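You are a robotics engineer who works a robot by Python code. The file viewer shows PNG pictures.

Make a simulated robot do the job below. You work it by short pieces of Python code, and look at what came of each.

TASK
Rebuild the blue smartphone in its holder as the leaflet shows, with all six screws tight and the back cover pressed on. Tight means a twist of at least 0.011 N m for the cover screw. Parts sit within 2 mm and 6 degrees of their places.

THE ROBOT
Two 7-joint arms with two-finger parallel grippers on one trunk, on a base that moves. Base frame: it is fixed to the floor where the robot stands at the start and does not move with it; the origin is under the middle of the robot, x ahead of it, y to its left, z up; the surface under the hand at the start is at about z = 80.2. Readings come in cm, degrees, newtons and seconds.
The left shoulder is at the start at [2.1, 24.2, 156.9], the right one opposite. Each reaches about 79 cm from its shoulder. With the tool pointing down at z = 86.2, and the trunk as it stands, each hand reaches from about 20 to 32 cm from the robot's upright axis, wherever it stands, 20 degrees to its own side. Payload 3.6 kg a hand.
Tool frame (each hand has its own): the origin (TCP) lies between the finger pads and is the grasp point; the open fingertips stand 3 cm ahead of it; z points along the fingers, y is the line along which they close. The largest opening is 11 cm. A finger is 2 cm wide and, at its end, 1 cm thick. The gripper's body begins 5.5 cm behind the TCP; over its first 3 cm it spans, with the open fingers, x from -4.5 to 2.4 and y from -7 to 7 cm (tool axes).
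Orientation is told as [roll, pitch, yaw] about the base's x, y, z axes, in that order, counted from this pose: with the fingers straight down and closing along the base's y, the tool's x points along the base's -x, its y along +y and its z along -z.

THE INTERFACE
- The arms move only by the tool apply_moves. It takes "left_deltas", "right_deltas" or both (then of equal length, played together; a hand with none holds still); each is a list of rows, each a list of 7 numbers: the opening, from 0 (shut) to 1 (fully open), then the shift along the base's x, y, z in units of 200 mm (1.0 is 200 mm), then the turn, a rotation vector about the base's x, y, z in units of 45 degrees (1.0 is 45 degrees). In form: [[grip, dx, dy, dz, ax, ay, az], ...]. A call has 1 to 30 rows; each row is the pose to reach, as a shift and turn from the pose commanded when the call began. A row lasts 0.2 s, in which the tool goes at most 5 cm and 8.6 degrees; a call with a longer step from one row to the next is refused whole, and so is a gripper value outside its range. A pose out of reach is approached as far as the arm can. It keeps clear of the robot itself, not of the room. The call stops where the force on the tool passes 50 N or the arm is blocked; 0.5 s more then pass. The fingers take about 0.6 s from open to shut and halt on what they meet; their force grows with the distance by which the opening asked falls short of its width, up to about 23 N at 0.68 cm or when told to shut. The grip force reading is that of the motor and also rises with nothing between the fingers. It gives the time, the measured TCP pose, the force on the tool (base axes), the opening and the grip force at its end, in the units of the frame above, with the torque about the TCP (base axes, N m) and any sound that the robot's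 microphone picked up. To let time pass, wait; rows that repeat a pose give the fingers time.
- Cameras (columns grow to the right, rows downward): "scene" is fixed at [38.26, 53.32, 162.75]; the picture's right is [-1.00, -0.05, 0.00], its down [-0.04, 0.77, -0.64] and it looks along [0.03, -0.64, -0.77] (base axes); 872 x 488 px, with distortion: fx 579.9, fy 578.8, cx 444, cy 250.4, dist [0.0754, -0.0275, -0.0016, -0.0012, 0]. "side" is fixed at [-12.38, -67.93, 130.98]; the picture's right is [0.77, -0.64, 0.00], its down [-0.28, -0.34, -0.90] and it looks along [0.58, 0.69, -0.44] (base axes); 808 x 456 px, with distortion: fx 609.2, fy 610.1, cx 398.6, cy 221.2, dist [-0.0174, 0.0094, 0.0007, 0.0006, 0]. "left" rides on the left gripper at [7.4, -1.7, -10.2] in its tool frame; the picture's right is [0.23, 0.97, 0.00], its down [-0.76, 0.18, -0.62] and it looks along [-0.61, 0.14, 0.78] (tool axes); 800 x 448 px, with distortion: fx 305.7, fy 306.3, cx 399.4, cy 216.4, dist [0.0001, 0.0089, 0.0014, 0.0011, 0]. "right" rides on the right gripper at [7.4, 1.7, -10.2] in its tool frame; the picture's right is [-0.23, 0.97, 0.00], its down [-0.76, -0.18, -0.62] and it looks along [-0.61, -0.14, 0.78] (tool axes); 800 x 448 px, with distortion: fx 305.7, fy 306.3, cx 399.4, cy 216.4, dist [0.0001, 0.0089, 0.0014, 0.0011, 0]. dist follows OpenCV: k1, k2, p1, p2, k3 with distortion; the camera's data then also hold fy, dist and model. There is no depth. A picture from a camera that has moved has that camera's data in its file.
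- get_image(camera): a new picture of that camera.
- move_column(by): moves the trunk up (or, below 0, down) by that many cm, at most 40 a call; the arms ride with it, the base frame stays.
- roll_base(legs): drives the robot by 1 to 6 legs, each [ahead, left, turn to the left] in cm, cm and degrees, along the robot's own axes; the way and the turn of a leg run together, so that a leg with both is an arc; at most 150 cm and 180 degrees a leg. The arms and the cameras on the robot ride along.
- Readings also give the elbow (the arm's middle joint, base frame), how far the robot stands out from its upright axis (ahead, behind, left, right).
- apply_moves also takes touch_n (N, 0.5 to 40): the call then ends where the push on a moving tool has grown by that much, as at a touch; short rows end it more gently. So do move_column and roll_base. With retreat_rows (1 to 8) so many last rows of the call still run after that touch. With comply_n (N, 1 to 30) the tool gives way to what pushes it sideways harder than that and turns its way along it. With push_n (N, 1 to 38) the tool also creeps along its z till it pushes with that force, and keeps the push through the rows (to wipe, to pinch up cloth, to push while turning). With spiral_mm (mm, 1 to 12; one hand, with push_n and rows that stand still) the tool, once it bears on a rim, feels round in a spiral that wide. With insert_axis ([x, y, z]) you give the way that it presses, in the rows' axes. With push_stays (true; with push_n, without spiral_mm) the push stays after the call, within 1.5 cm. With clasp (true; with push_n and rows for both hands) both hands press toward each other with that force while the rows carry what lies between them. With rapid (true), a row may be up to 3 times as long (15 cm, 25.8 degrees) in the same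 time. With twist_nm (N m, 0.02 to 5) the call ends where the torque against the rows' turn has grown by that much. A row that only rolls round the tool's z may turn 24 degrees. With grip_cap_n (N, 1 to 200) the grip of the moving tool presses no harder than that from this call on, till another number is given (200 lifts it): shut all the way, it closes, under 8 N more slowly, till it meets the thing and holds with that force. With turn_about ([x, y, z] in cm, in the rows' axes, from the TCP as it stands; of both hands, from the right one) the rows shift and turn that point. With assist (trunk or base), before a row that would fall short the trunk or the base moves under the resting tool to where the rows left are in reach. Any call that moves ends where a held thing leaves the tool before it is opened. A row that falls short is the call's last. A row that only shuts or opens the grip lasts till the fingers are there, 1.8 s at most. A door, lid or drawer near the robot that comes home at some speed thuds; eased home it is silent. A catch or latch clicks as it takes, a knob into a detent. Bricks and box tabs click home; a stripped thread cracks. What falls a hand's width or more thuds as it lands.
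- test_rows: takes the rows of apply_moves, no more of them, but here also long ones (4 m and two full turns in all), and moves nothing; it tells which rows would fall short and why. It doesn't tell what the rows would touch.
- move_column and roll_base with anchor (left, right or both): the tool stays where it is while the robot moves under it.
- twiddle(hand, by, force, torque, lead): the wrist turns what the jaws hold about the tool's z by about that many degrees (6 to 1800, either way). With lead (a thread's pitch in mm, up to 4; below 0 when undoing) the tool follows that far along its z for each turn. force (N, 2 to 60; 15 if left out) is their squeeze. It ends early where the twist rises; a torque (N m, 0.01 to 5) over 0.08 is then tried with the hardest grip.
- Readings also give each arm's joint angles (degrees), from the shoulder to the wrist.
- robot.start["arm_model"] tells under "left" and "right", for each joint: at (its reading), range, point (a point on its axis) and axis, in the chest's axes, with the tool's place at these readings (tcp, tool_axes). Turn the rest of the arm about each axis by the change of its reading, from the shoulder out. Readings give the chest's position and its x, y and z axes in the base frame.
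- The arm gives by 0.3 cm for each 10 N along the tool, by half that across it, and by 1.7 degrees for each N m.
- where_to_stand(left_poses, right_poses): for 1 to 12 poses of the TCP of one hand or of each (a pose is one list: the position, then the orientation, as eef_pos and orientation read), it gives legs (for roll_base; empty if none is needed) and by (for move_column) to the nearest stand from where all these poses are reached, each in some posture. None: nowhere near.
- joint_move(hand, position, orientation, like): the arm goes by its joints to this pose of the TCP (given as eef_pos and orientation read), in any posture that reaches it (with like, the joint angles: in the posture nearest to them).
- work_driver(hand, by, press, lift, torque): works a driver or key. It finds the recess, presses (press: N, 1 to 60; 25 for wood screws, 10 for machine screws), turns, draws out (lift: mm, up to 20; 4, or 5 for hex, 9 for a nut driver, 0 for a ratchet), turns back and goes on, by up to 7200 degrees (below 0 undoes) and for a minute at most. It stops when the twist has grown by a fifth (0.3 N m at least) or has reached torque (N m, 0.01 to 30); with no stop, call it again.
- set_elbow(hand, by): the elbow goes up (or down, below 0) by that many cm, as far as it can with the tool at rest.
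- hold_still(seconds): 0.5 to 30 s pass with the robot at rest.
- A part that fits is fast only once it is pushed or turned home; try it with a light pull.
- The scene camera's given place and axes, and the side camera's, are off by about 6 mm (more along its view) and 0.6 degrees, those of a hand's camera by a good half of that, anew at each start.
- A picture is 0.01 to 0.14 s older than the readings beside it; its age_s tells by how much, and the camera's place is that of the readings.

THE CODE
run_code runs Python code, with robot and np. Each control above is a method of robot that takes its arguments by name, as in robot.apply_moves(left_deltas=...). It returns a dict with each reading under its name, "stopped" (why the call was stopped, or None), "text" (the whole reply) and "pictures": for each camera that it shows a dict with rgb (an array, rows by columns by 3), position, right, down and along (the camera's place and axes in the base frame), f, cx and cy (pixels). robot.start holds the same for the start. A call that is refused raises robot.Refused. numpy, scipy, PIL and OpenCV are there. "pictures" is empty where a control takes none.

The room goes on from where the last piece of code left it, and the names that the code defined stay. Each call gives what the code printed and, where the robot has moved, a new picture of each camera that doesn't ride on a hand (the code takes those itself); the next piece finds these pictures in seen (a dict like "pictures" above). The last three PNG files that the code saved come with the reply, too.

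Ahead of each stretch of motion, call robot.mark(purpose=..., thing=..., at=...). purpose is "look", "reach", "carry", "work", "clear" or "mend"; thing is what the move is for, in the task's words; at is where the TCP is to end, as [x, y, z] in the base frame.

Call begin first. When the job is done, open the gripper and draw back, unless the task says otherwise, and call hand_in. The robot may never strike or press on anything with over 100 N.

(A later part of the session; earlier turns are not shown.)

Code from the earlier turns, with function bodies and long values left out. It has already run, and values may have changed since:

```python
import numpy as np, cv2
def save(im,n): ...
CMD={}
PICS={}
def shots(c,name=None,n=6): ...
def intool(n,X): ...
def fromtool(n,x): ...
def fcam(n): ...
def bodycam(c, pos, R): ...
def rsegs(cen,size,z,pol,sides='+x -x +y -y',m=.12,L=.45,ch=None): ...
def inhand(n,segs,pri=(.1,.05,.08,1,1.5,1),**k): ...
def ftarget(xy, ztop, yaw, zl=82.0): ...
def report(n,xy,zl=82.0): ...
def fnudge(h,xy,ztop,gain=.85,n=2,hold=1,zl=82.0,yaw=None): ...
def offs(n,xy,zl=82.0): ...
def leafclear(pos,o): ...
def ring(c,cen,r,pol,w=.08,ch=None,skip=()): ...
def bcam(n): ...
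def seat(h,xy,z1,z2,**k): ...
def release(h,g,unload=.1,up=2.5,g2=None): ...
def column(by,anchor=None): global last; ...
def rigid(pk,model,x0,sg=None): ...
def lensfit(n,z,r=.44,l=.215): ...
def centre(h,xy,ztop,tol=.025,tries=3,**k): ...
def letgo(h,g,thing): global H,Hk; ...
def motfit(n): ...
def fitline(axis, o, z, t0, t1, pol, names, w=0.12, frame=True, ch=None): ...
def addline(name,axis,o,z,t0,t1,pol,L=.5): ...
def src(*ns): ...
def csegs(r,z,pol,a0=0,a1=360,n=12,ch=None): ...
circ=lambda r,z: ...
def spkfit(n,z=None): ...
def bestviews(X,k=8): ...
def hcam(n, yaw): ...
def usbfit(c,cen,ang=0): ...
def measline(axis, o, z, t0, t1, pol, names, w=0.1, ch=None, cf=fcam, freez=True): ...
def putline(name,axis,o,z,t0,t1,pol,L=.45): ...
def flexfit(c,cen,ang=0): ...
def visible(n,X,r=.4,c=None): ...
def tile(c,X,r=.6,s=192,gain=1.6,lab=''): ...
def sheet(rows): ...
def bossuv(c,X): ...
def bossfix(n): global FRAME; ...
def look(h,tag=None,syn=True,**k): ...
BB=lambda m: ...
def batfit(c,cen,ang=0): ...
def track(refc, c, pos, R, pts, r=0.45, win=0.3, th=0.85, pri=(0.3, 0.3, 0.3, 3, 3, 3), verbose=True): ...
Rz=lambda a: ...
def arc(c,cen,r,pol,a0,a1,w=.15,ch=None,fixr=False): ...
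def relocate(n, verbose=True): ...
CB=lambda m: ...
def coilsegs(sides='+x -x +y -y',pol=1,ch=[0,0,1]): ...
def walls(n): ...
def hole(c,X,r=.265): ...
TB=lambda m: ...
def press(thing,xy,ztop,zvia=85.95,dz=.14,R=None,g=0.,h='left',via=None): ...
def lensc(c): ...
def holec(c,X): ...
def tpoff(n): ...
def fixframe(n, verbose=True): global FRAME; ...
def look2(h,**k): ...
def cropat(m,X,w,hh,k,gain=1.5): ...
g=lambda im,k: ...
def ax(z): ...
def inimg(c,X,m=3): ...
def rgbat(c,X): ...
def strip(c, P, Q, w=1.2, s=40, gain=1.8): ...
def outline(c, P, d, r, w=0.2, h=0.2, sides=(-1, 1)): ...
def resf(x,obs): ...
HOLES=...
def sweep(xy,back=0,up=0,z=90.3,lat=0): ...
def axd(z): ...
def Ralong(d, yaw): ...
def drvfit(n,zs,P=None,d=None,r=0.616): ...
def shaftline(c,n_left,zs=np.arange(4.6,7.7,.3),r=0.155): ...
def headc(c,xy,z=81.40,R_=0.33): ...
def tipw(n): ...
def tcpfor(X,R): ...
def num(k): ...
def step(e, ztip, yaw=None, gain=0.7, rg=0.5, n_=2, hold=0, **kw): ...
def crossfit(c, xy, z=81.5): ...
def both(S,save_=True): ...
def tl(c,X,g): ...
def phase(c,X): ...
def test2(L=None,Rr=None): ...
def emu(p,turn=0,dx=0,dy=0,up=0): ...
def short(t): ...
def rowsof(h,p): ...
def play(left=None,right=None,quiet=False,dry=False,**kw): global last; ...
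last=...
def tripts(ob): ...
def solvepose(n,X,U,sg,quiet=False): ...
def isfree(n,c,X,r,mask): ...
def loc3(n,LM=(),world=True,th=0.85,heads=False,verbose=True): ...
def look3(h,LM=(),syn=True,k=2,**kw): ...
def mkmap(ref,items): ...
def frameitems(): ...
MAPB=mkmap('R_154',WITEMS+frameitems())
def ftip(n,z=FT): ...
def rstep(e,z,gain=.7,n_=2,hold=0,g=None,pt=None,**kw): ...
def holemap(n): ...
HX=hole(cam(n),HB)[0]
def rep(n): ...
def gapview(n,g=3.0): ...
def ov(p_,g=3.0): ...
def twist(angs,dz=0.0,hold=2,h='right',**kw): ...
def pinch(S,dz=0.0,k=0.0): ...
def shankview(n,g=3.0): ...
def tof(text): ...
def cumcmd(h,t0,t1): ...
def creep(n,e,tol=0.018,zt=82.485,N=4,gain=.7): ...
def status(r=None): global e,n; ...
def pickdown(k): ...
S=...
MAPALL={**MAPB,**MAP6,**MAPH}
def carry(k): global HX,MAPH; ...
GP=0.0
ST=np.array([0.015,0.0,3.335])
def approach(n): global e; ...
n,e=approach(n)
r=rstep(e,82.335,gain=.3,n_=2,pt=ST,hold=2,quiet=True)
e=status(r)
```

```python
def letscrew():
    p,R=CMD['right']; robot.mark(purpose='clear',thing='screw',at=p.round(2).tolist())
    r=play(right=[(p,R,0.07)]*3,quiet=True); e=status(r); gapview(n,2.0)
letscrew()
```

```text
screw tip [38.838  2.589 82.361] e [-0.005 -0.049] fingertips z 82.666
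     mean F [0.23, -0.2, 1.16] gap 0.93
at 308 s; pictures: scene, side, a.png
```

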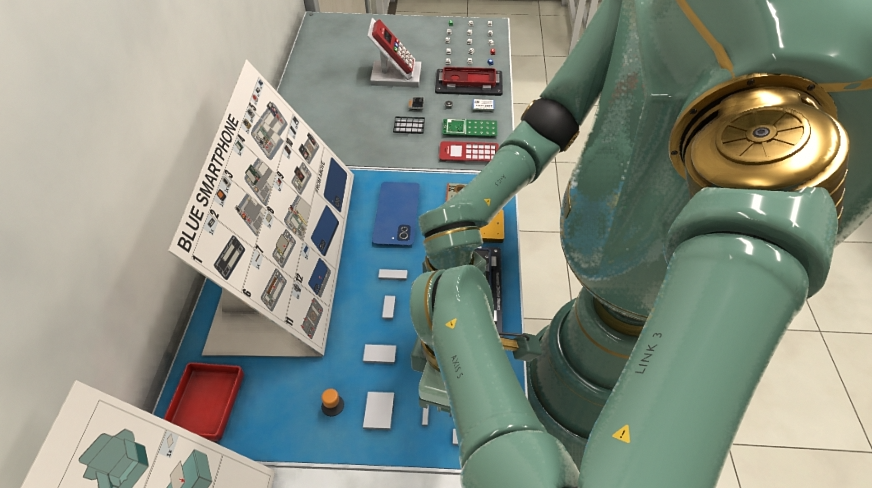

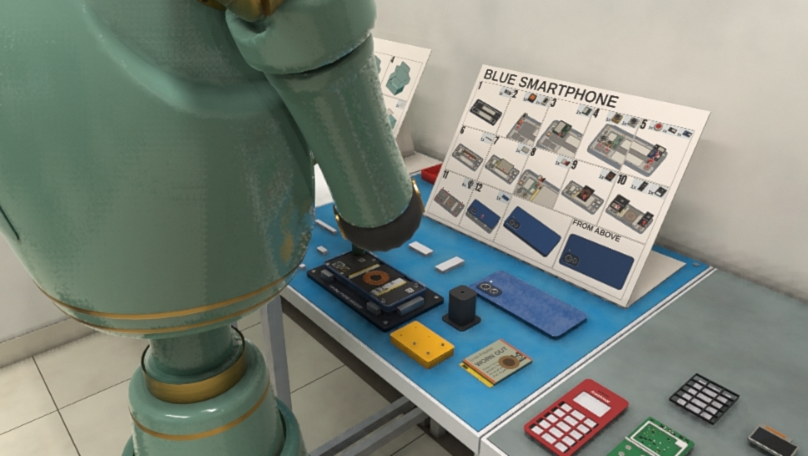

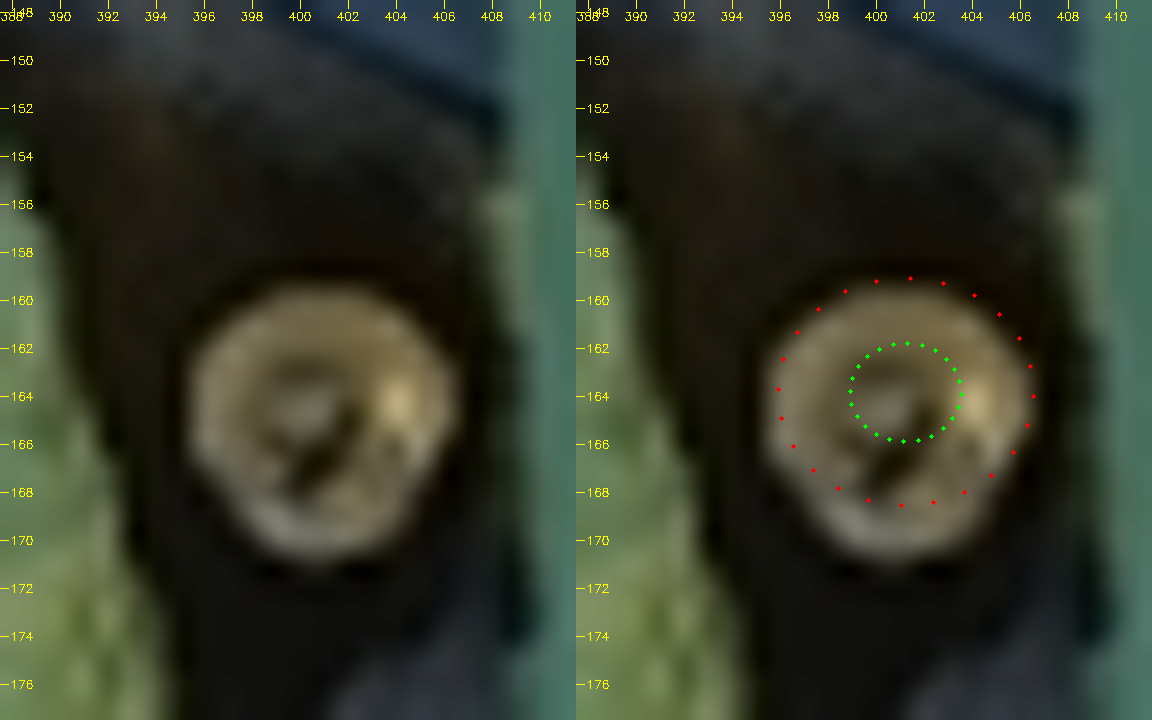

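```python
HOLEW={'h6':np.array([32.627,-11.251,82.43]),'h5':np.array([38.807,-11.232,82.43]),'h1':HX.copy()}
MAPALL={**MAPALL,**MAPH}
def pinch(S,dz=0.0):
    p,R=CMD['right']
    r=play(right=[(p+[0,0,dz],R,0.0)]*5,grip_cap_n=7.5)
    n=look3('right',MAPB); t=intool(n,S)
    print('  tips',ftip(n).round(3),'screw in tool',t.round(3))
    save(np.hstack([cropat(n,S,25,25,14,1.8)]),'c.png')
    return n,t
def fetch(s,h):
    global n,S
    n,S=pickdown(s); t0=intool(n,S)
    if not(abs(t0[0])<.1 and abs(t0[1])<.07 and t0[2]<2.86): print('not placed well'); return False
    n,t=pinch(S,-0.02 if t0[2]>2.84 else 0)
    ok=abs(t[2]-t0[2])<.04 and t[2]<2.865 and abs(t[1])<.06 and .30<last['right_finger_gap']<.39 and last['right_grip_force']<14
    if ok: n=carry(h)
    else: print('check the hold')
    return ok
fetch('s2','h2')
```

```text
right t 310.8 pos [30.26, -20.51, 84.94] ori [0.1, 0.1, -44.9] F [0.1, 0.2, -0.7] gap 0.94 gF 0.1 q [-1, 24, -42, 121, 150, 126, -137]
  >> right joints allow a turn about the tool's z of: [90.0, -50.0]
R_197 TCP [ 30.197 -20.327  84.893] [0.1, 0.15, -44.88] cmd [ 30.36 -20.33  84.91] | 10 marks, med 0.61 max 1.13 (y1)
  head [ 30.335 -20.33   81.6  ] 0.45371163
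  e [ 0.16  -0.012 -0.263]
  tips [ 30.331 -20.331  81.398] screw in tool [-0.016  0.018  2.828] [0.1, -1.5, 1.6]
  right t 312.8 pos [30.26, -20.5, 84.48] ori [0.3, -0.2, -45.0] F [-1.2, 0.0, 0.5] gap 0.33 gF 7.5 q [-1, 23, -41, 120, 151, 124, -136]
  >> left_mean force: [0.04, -0.14, -0.42]
  >> right_mean force: [-0.34, -0.35, 1.18]
  >> right joints allow a turn about the tool's z of: [90.0, -50.0]
R_199 TCP [ 30.294 -20.348  84.439] [0.25, -0.21, -44.94] cmd [ 30.33 -20.34  84.43] | 10 marks, med 0.56 max 1.40 (y1)
  tips [ 30.311 -20.346  81.409] screw in tool [-0.02   0.043  2.839]
  right t 315.9 pos [32.85, 2.63, 88.6] ori [-0.2, 0.0, -45.0] F [-0.1, -0.1, -0.1] gap 0.32 gF 8.7 q [23, -7, -69, 93, 146, 135, -118]
  >> right joints allow a turn about the tool's z of: [0.0, -70.0]
R_200 TCP [32.893  2.717 88.583] [-0.1, 0.04, -44.94] cmd [32.6   2.58 88.46] | 26 marks, med 0.25 max 1.60 (mc12)
  hole [32.642  2.528 82.43 ] 0.27 0.014 frame coords [32.602  2.53  82.43 ]
  marks ['mhs1', 'mped1', 'mhs3', 'mc1', 'mc2', 'mc5', 'mc6', 'mped5', 'mped6', 'mt1', 'mt2', 'mt3', 'mt4', 'mt5', 'mc10', 'mc12']
at 316 s; pictures: scene, side, c.png, a.png, b.png
```

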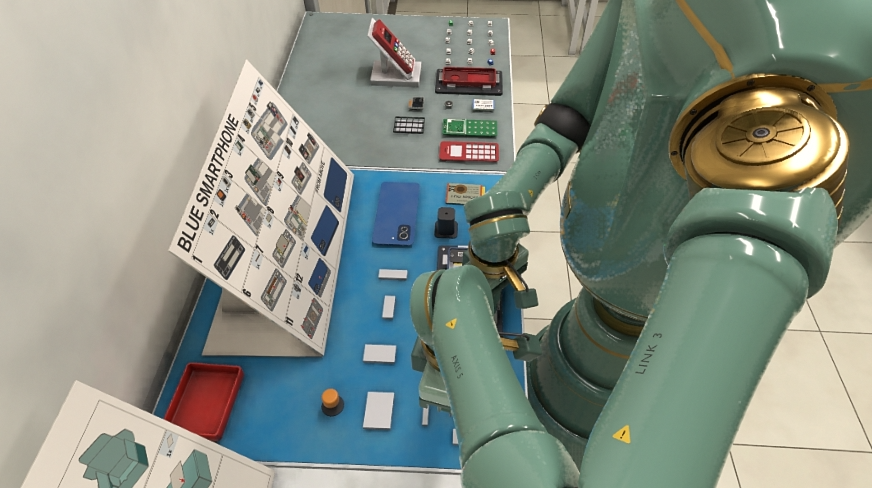

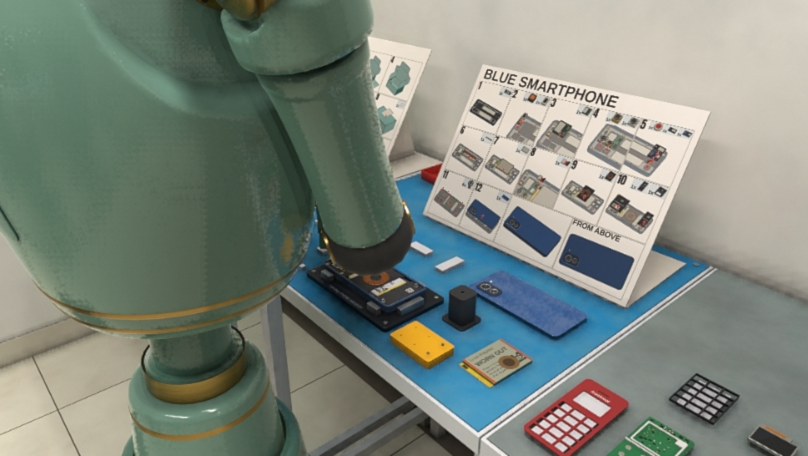

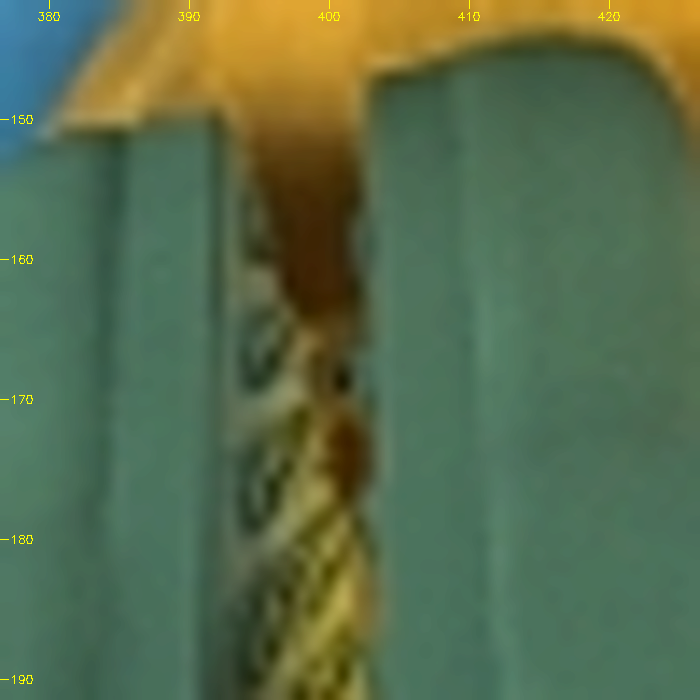

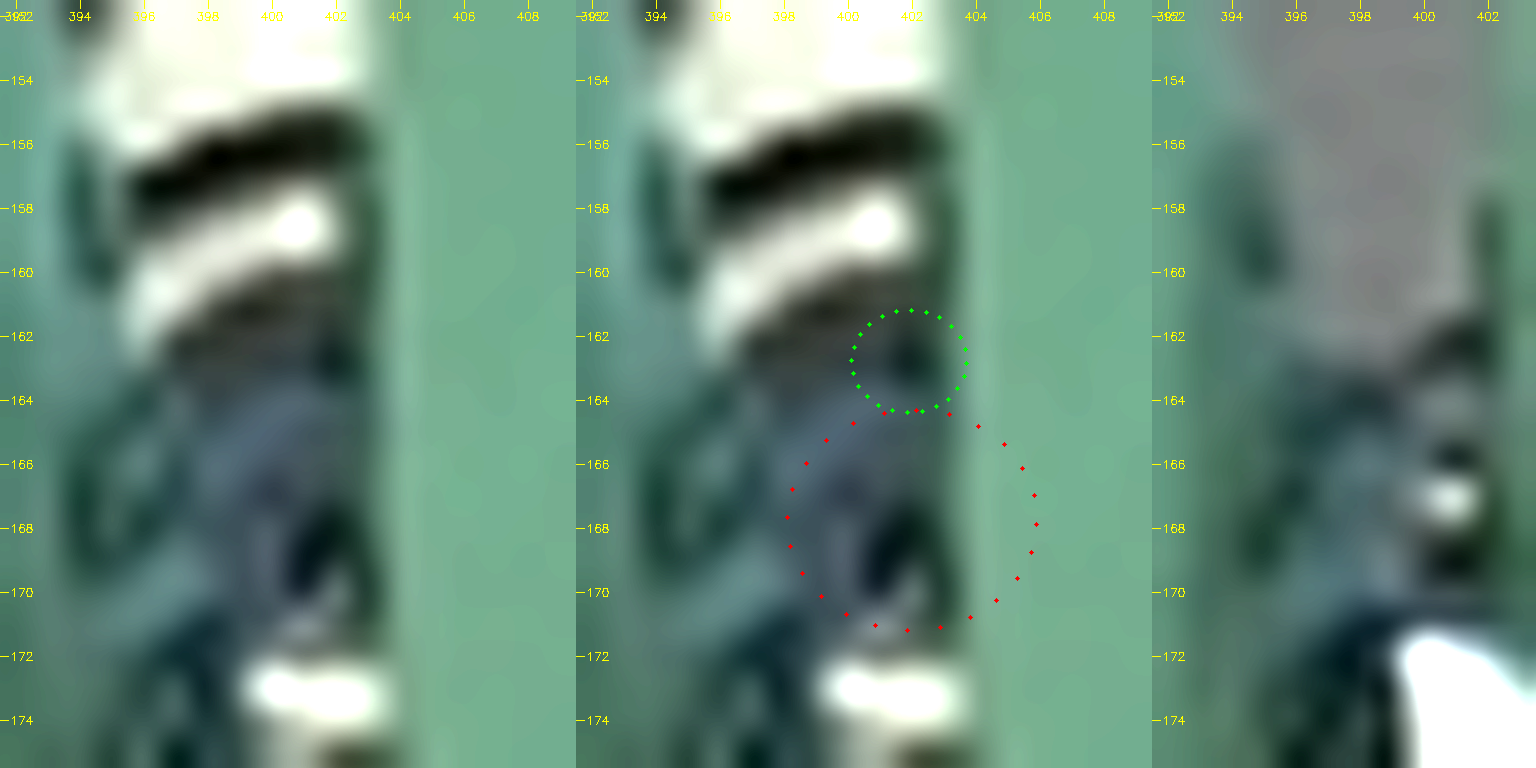

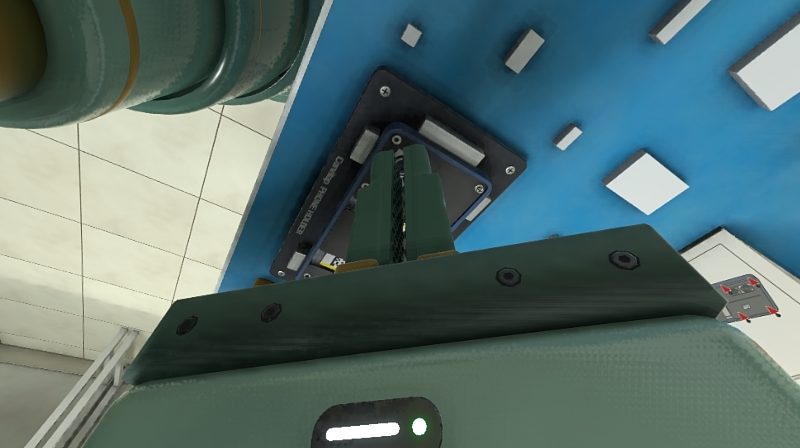

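```python
ST=np.array([-0.035,0.015,3.335])
p,R=CMD['right']; d=HX-fromtool(n,ST)
tx=play(right=[(p+d*[1,1,f],R,0.0) for f in(.3,.6,1.02)],dry=True); print(tx); print(last['text'].split('right_eef_pos')[1][:700])
if tx.startswith('every'):
    r=rstep(d,82.85,gain=.8,n_=5,pt=ST)
    n=look3('right',MAPH,world=False,k=12); e=rep(n); gapview(n)
```

```text
every row is in reach
: [32.85, 2.63, 88.6]
right_orientation: [-0.2, 0.0, -45.0]
right_force: [-0.1, -0.1, -0.1]
right_ft_torque: [0.06, -0.01, -0.01]
right_finger_gap: 0.32
right_grip_force: 8.7
right_joint angles: [22.9, -6.9, -68.7, 93.4, 145.6, 135.3, -118.0]
right_elbow: [21.3, -23.35, 102.14]
right joints allow a turn about the tool's z of: [0.0, -70.0]
trunk travel left (down, up): [-42.2, 34.1]
robot x, y, heading: [7.6, -4.5, -4.9]
stands out: [33.4, 30.7, 58.9, 30.1]
chest position: [9.68, -4.54, 130.79]
chest axes: [[0.9942, -0.0889, -0.0612], [0.0891, 0.996, -0.0002], [0.0609, -0.0052, 0.9981]]
  right t 317.3 pos [32.52, 2.3, 86.2] ori [-0.2, 0.1, -45.0] F [-0.4, 0.3, -0.7] gap 0.32 gF 7.9 q [20, -6, -68, 91, 148, 129, -116]
  >> right joints allow a turn about the tool's z of: [0.0, -70.0]
R_201 TCP [32.59   2.452 86.16 ] [-0.11, 0.06, -44.88] cmd [32.67  2.58 86.19] | 13 marks, med 0.05 max 0.84 (mc1)
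screw tip [32.619  2.436 82.825] e [0.023 0.092] fingertips z 83.130
at 317 s; pictures: scene, side, a.png
```

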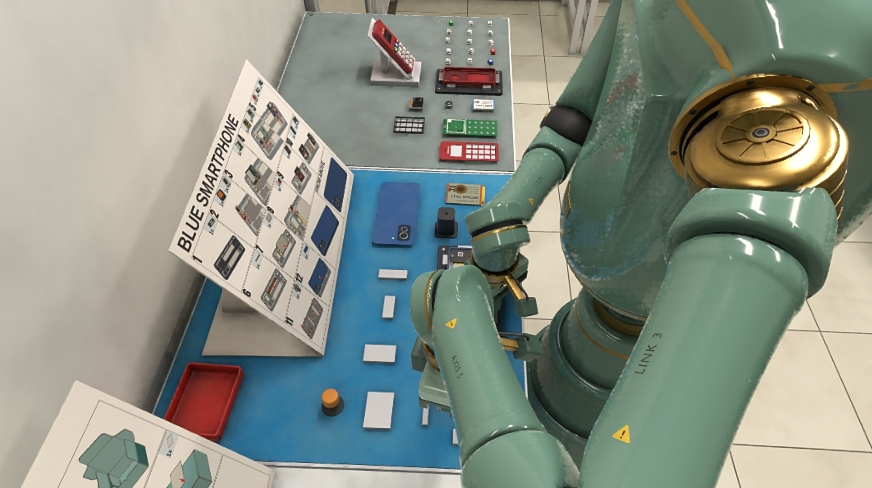

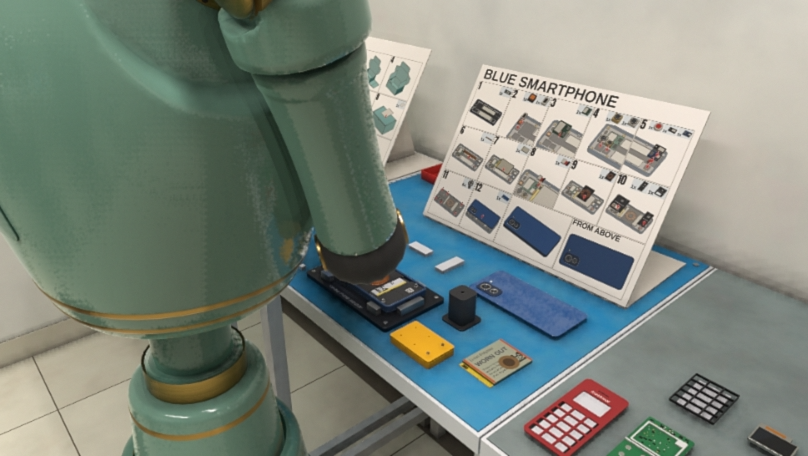

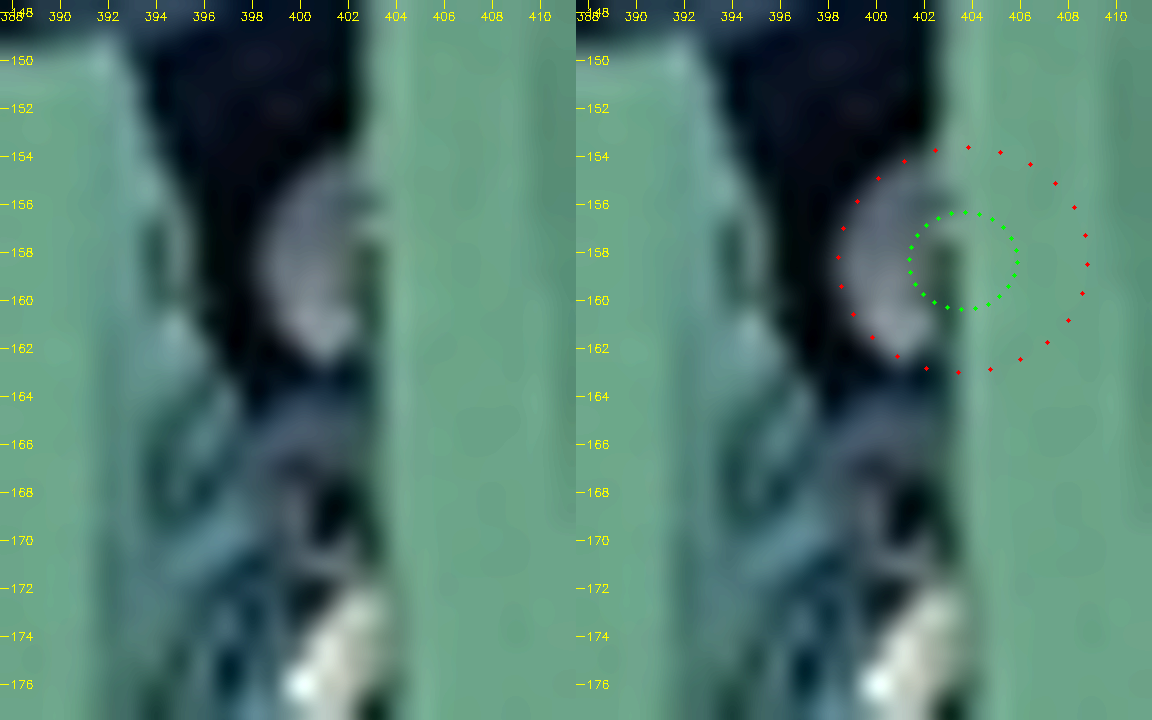

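```python
ST=np.array([-0.05,0.025,3.335])
e=HX-fromtool(n,ST)
r=rstep(e,82.56,gain=.7,n_=2,pt=ST,quiet=True); e=status()
```

```text
screw tip [32.589  2.459 82.549] e [0.053 0.068] fingertips z 82.854
at 318 s; pictures: scene, side, a.png
```

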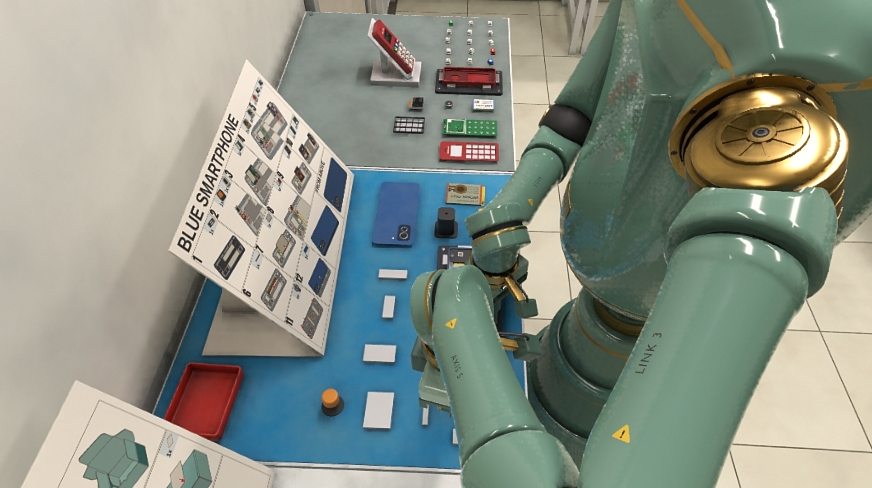

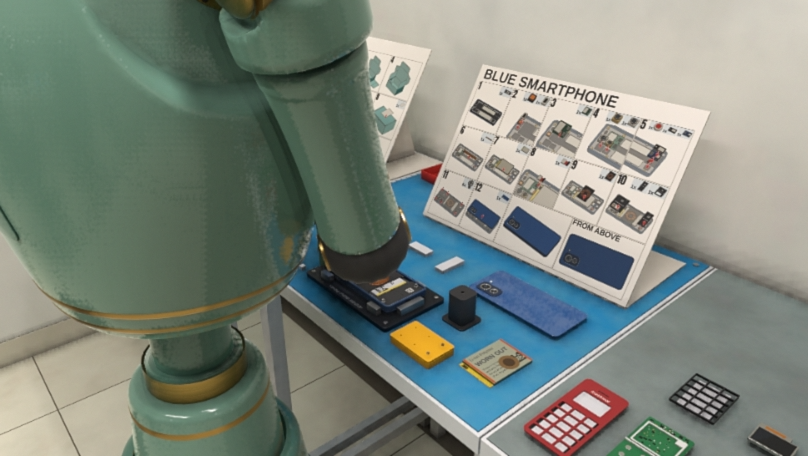

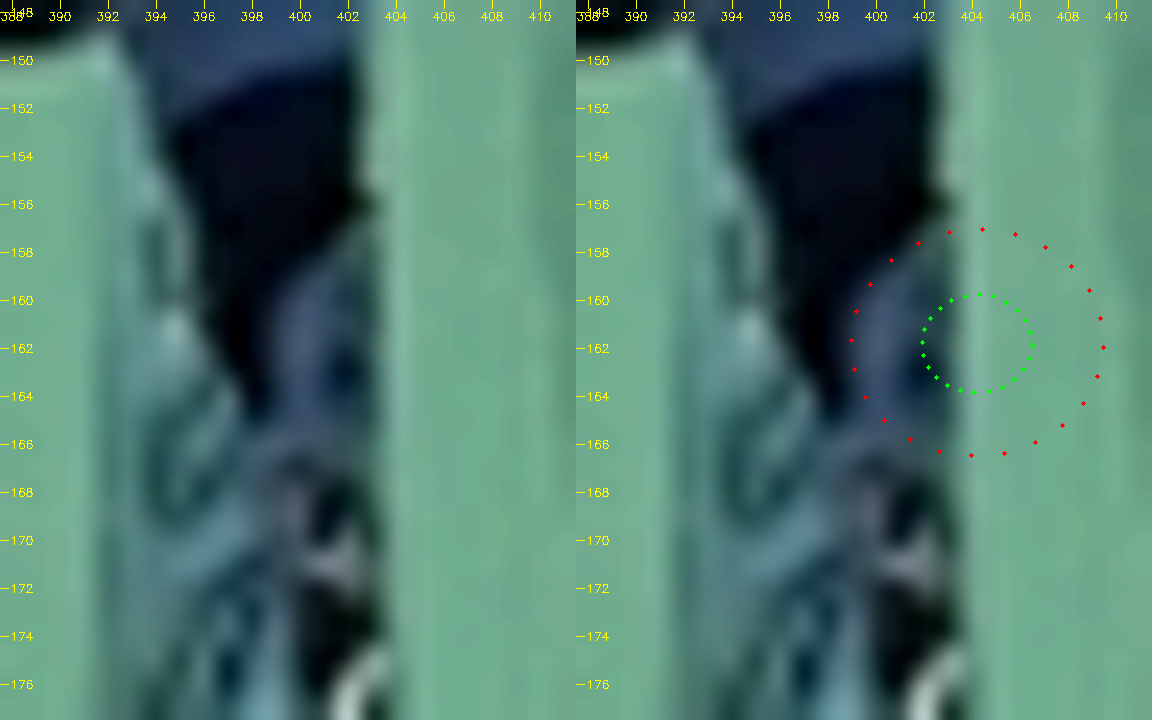

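```python
ST=np.array([-0.05,0.045,3.335])
e=HX-fromtool(n,ST)
r=rstep(e,82.50,gain=.8,n_=2,pt=ST,quiet=True); e=status()
```

```text
screw tip [32.611  2.503 82.522] e [0.031 0.024] fingertips z 82.827
at 319 s; pictures: scene, side, a.png
```

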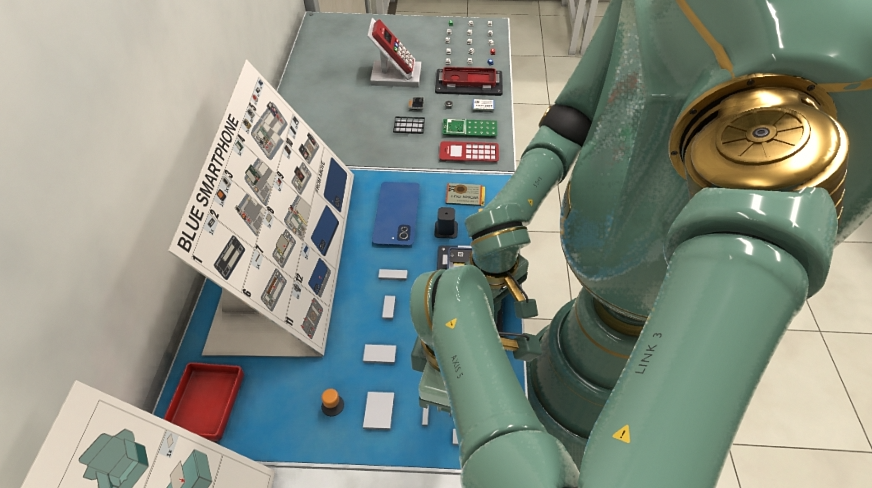

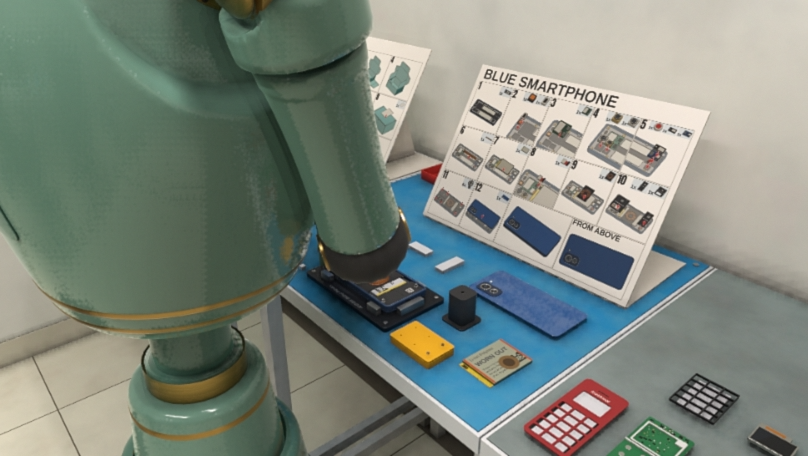

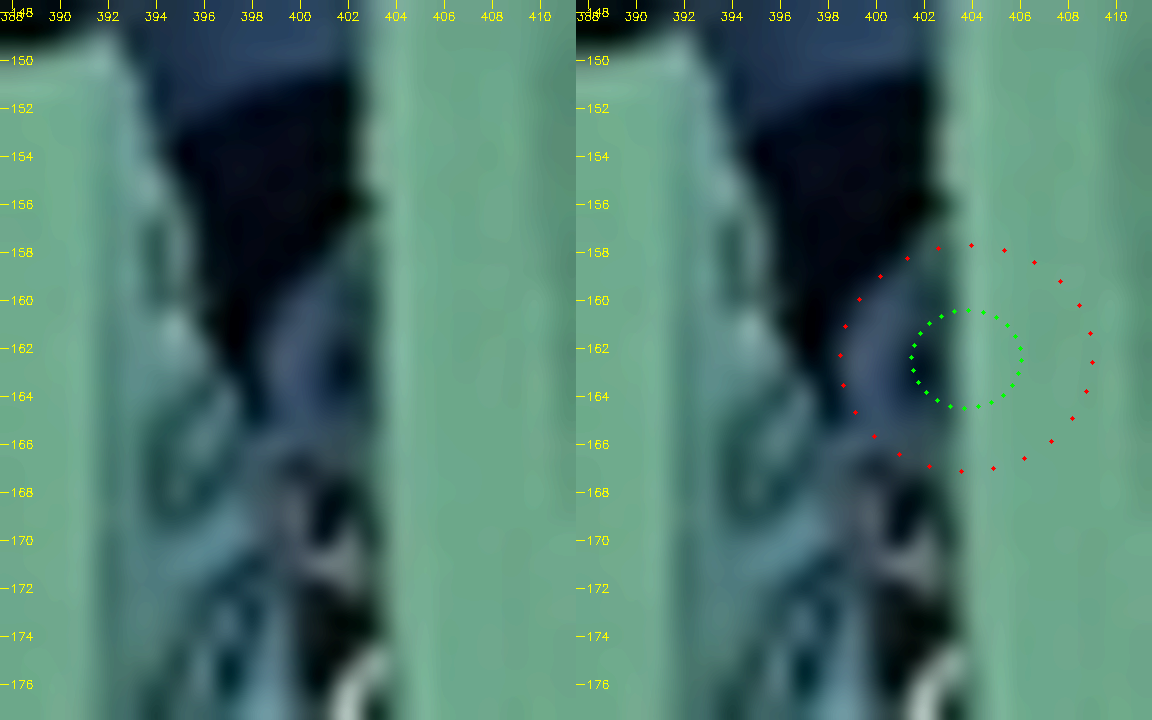

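```python
robot.mark(purpose='work',thing='set the screw into its hole',at=(HX+[0,0,3.2]).round(2).tolist())
r=rstep(e,82.37,gain=1.1,n_=3,pt=ST,hold=2,quiet=True); e=status(r)
```

```text
screw tip [32.648  2.533 82.38 ] e [-0.006 -0.005] fingertips z 82.685
     mean F [-0.39, -1.31, 3.63] gap 0.32
at 320 s; pictures: scene, side, a.png
```

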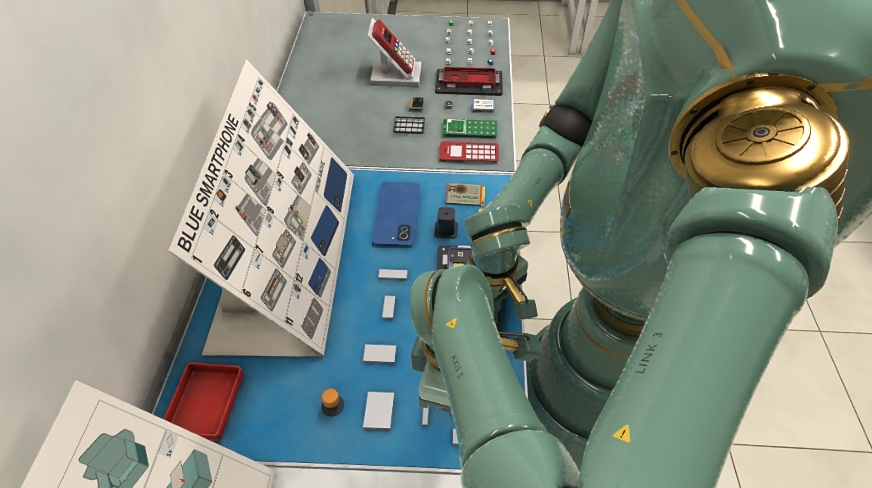

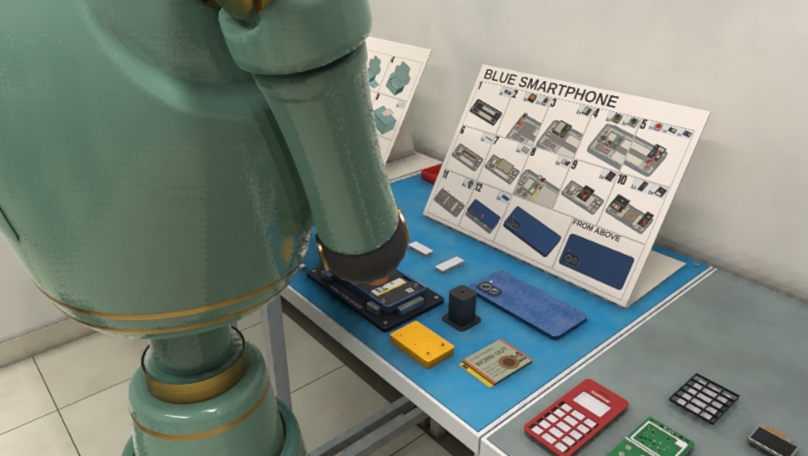

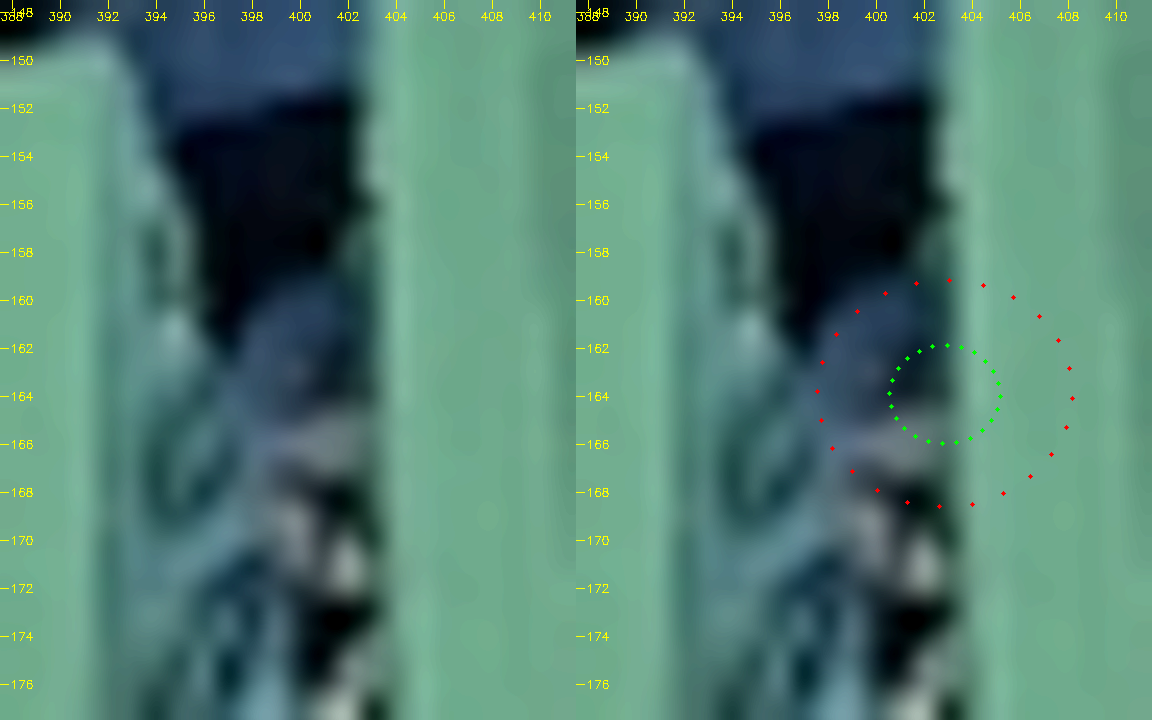

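```python
p,R=CMD['right']; robot.mark(purpose='clear',thing='screw',at=p.round(2).tolist())
r=play(right=[(p,R,0.06)]*3,quiet=True); e=status(r); gapview(n,2.5)
```

```text
screw tip [32.677  2.551 82.378] e [-0.035 -0.024] fingertips z 82.683
     mean F [-0.23, -1.62, 3.62] gap 0.66
at 321 s; pictures: scene, side, a.png
```

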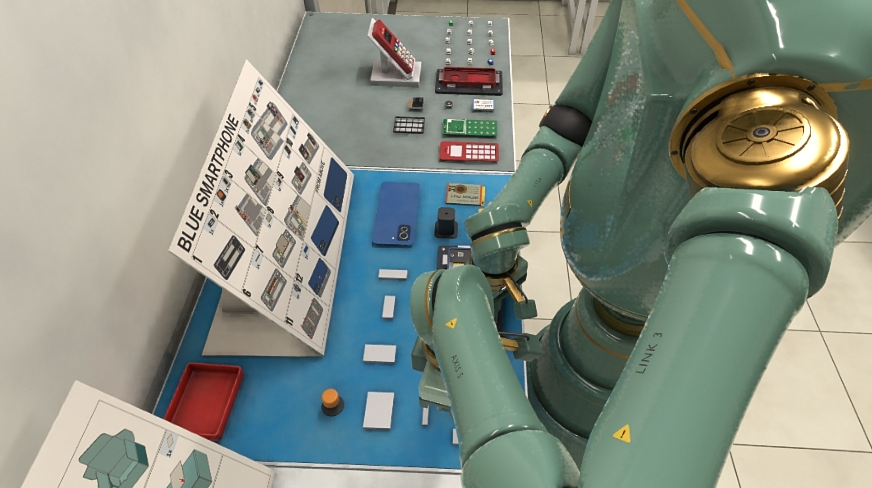

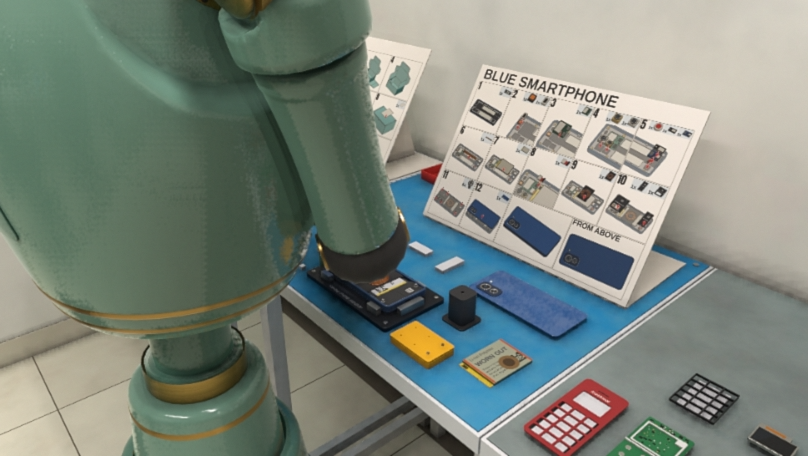

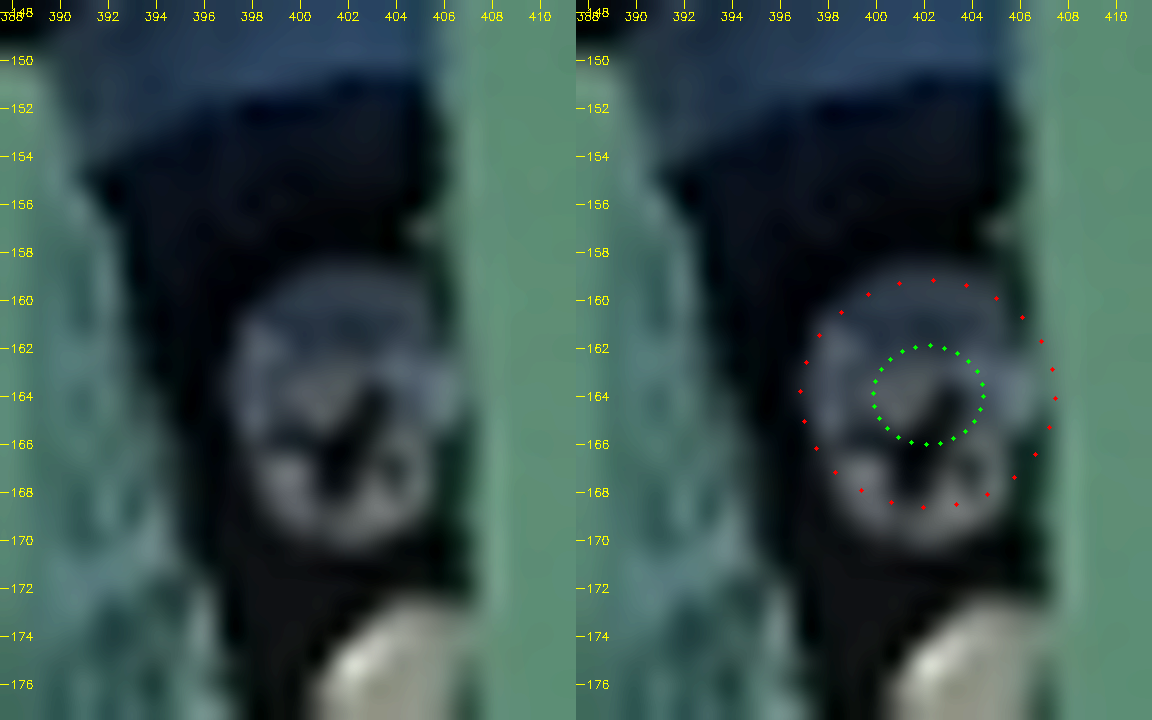

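```python
HOLEW['h2']=HX.copy(); MAPALL={**MAPH,**MAPALL}
HOLES['h3']=(38.78,-1.2); HOLES['h4']=(32.59,-1.2)
fetch('s4','h3')
```

```text
right t 323.2 pos [32.83, -23.05, 84.82] ori [0.0, 0.1, -45.0] F [0.5, -0.5, -0.4] gap 0.66 gF 0.1 q [1, 24, -37, 118, 155, 125, -140]
  >> right joints allow a turn about the tool's z of: [100.0, -40.0]
R_206 TCP [ 32.953 -22.943  84.764] [-0.11, 0.13, -44.97] cmd [ 32.96 -22.93  84.91] | 8 marks, med 0.18 max 1.19 (c7)
  head [ 32.945 -22.902  81.6  ] 0.5032469
  e [ 0.011  0.01  -0.134]
  tips [ 33.016 -22.94   81.393] screw in tool [ 0.049 -0.037  2.823] [-0.3, -0.2, 0.6]
  right t 325.3 pos [32.98, -23.06, 84.48] ori [-0.1, -0.1, -45.0] F [-0.5, -3.3, 1.1] gap 0.34 gF 7.3 q [1, 24, -37, 117, 155, 124, -140]
  >> left_mean force: [0.06, 0.18, -0.19]
  >> right_mean force: [-0.11, -1.41, 1.42]
  >> right joints allow a turn about the tool's z of: [90.0, -40.0]
R_208 TCP [ 32.967 -22.936  84.414] [-0.18, -0.1, -45.0] cmd [ 33.02 -22.94  84.42] | 8 marks, med 0.18 max 1.24 (c7)
  tips [ 32.964 -22.947  81.384] screw in tool [0.016 0.003 2.814]
  right t 327.8 pos [38.85, -1.25, 88.38] ori [0.3, 0.3, -45.1] F [0.2, 0.6, 0.8] gap 0.36 gF 7.5 q [22, -7, -55, 91, 142, 135, -132]
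  >> right joints allow a turn about the tool's z of: [0.0, -60.0]
R_209 TCP [38.899 -1.227 88.435] [0.19, 0.31, -44.93] cmd [38.82 -1.21 88.46] | 35 marks, med 0.31 max 1.63 (c12)
  hole [38.781 -1.218 82.43 ] 0.262 0.01 frame coords [38.743 -1.211 82.43 ]
  marks ['y0', 'y1', 'mhs1', 'mc1', 'mc2', 'mc5', 'mc8', 'mt1', 'mt2', 'mt3', 'mt4', 'mt5', 'mhs4', 'mc10', 'mc11', 'mc12', 'w4', 'qrT', 'qrB', 'coilc', 'ln1', 'ln2', 'tab', 'batq', 'baty', 'baty3']
at 328 s; pictures: scene, side, c.png, a.png, b.png
```

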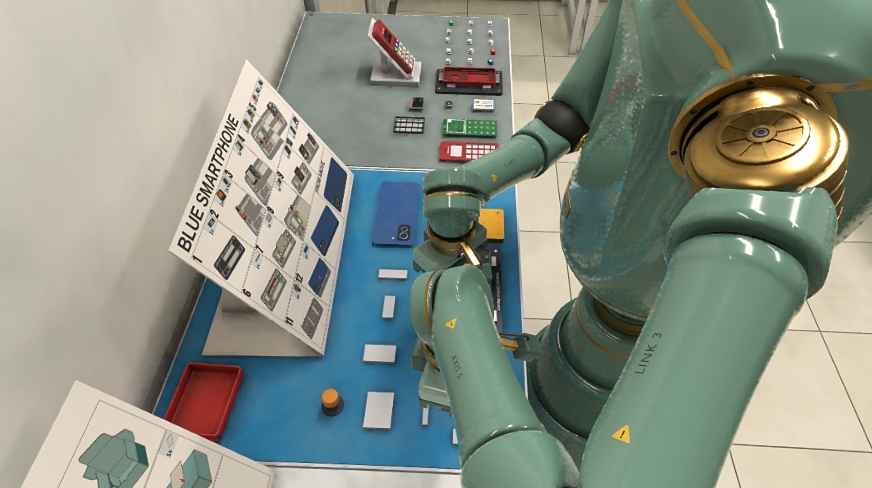

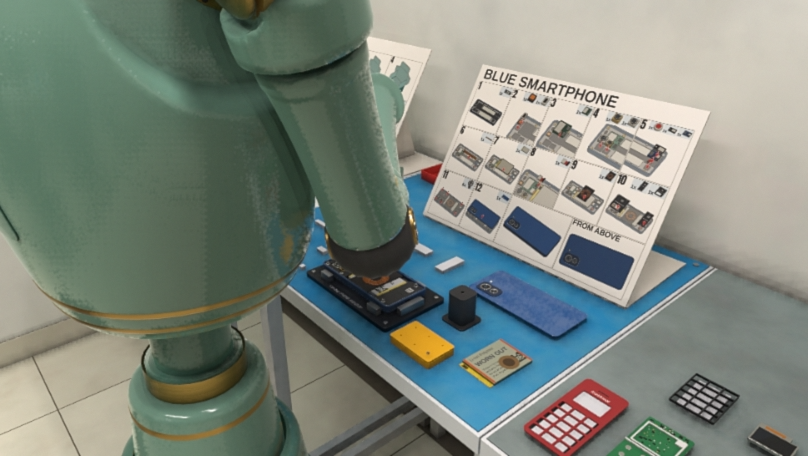

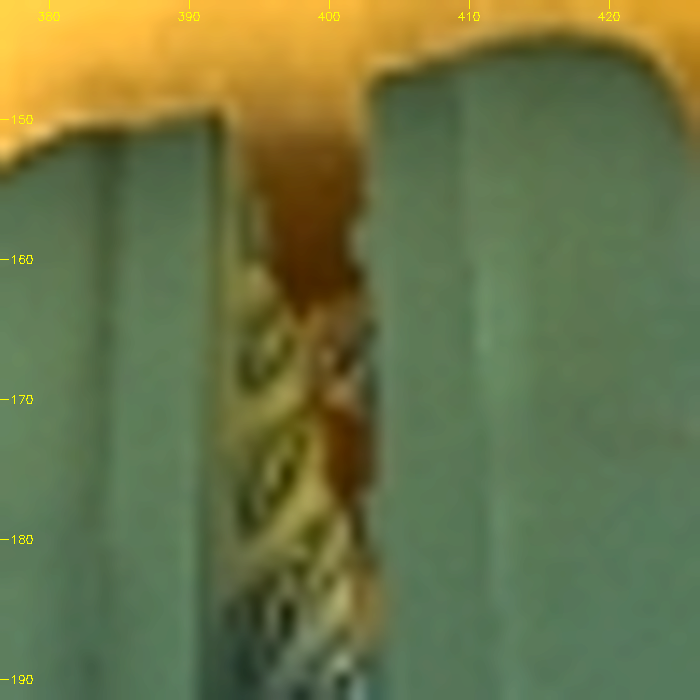

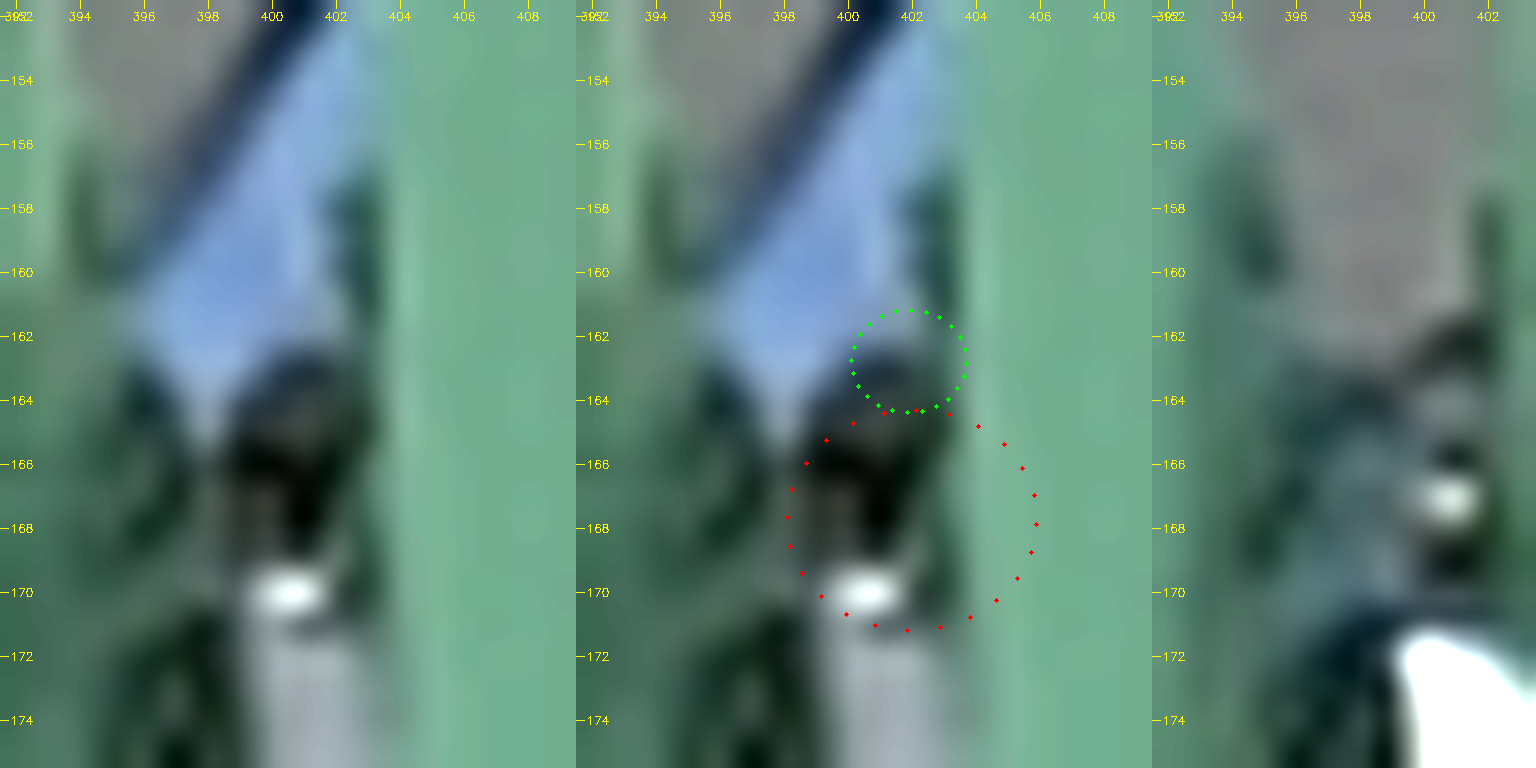

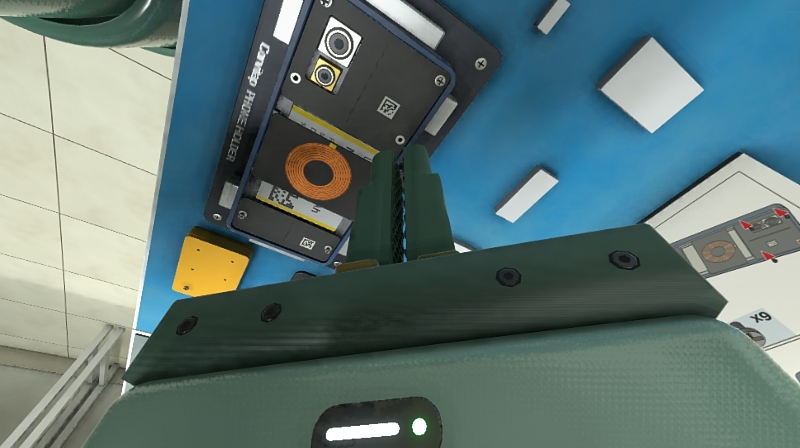

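```python
ST=np.array([0.0,0.0,3.335])
r=rstep(HX-fromtool(n,ST),82.72,gain=.75,n_=5,pt=ST)
n=look3('right',MAPH,world=False,k=12); e=rep(n); gapview(n)
```

```text
right t 329.2 pos [38.72, -1.16, 85.91] ori [0.3, 0.3, -45.1] F [0.6, -0.6, 0.1] gap 0.36 gF 7.3 q [20, -7, -54, 87, 144, 128, -129]
  >> right joints allow a turn about the tool's z of: [0.0, -60.0]
R_210 TCP [38.738 -1.203 86.058] [0.24, 0.29, -44.99] cmd [38.81 -1.24 86.05] | 23 marks, med 0.07 max 0.70 (mc8)
screw tip [38.737 -1.181 82.724] e [ 0.044 -0.037] fingertips z 83.029
at 329 s; pictures: scene, side, a.png
```

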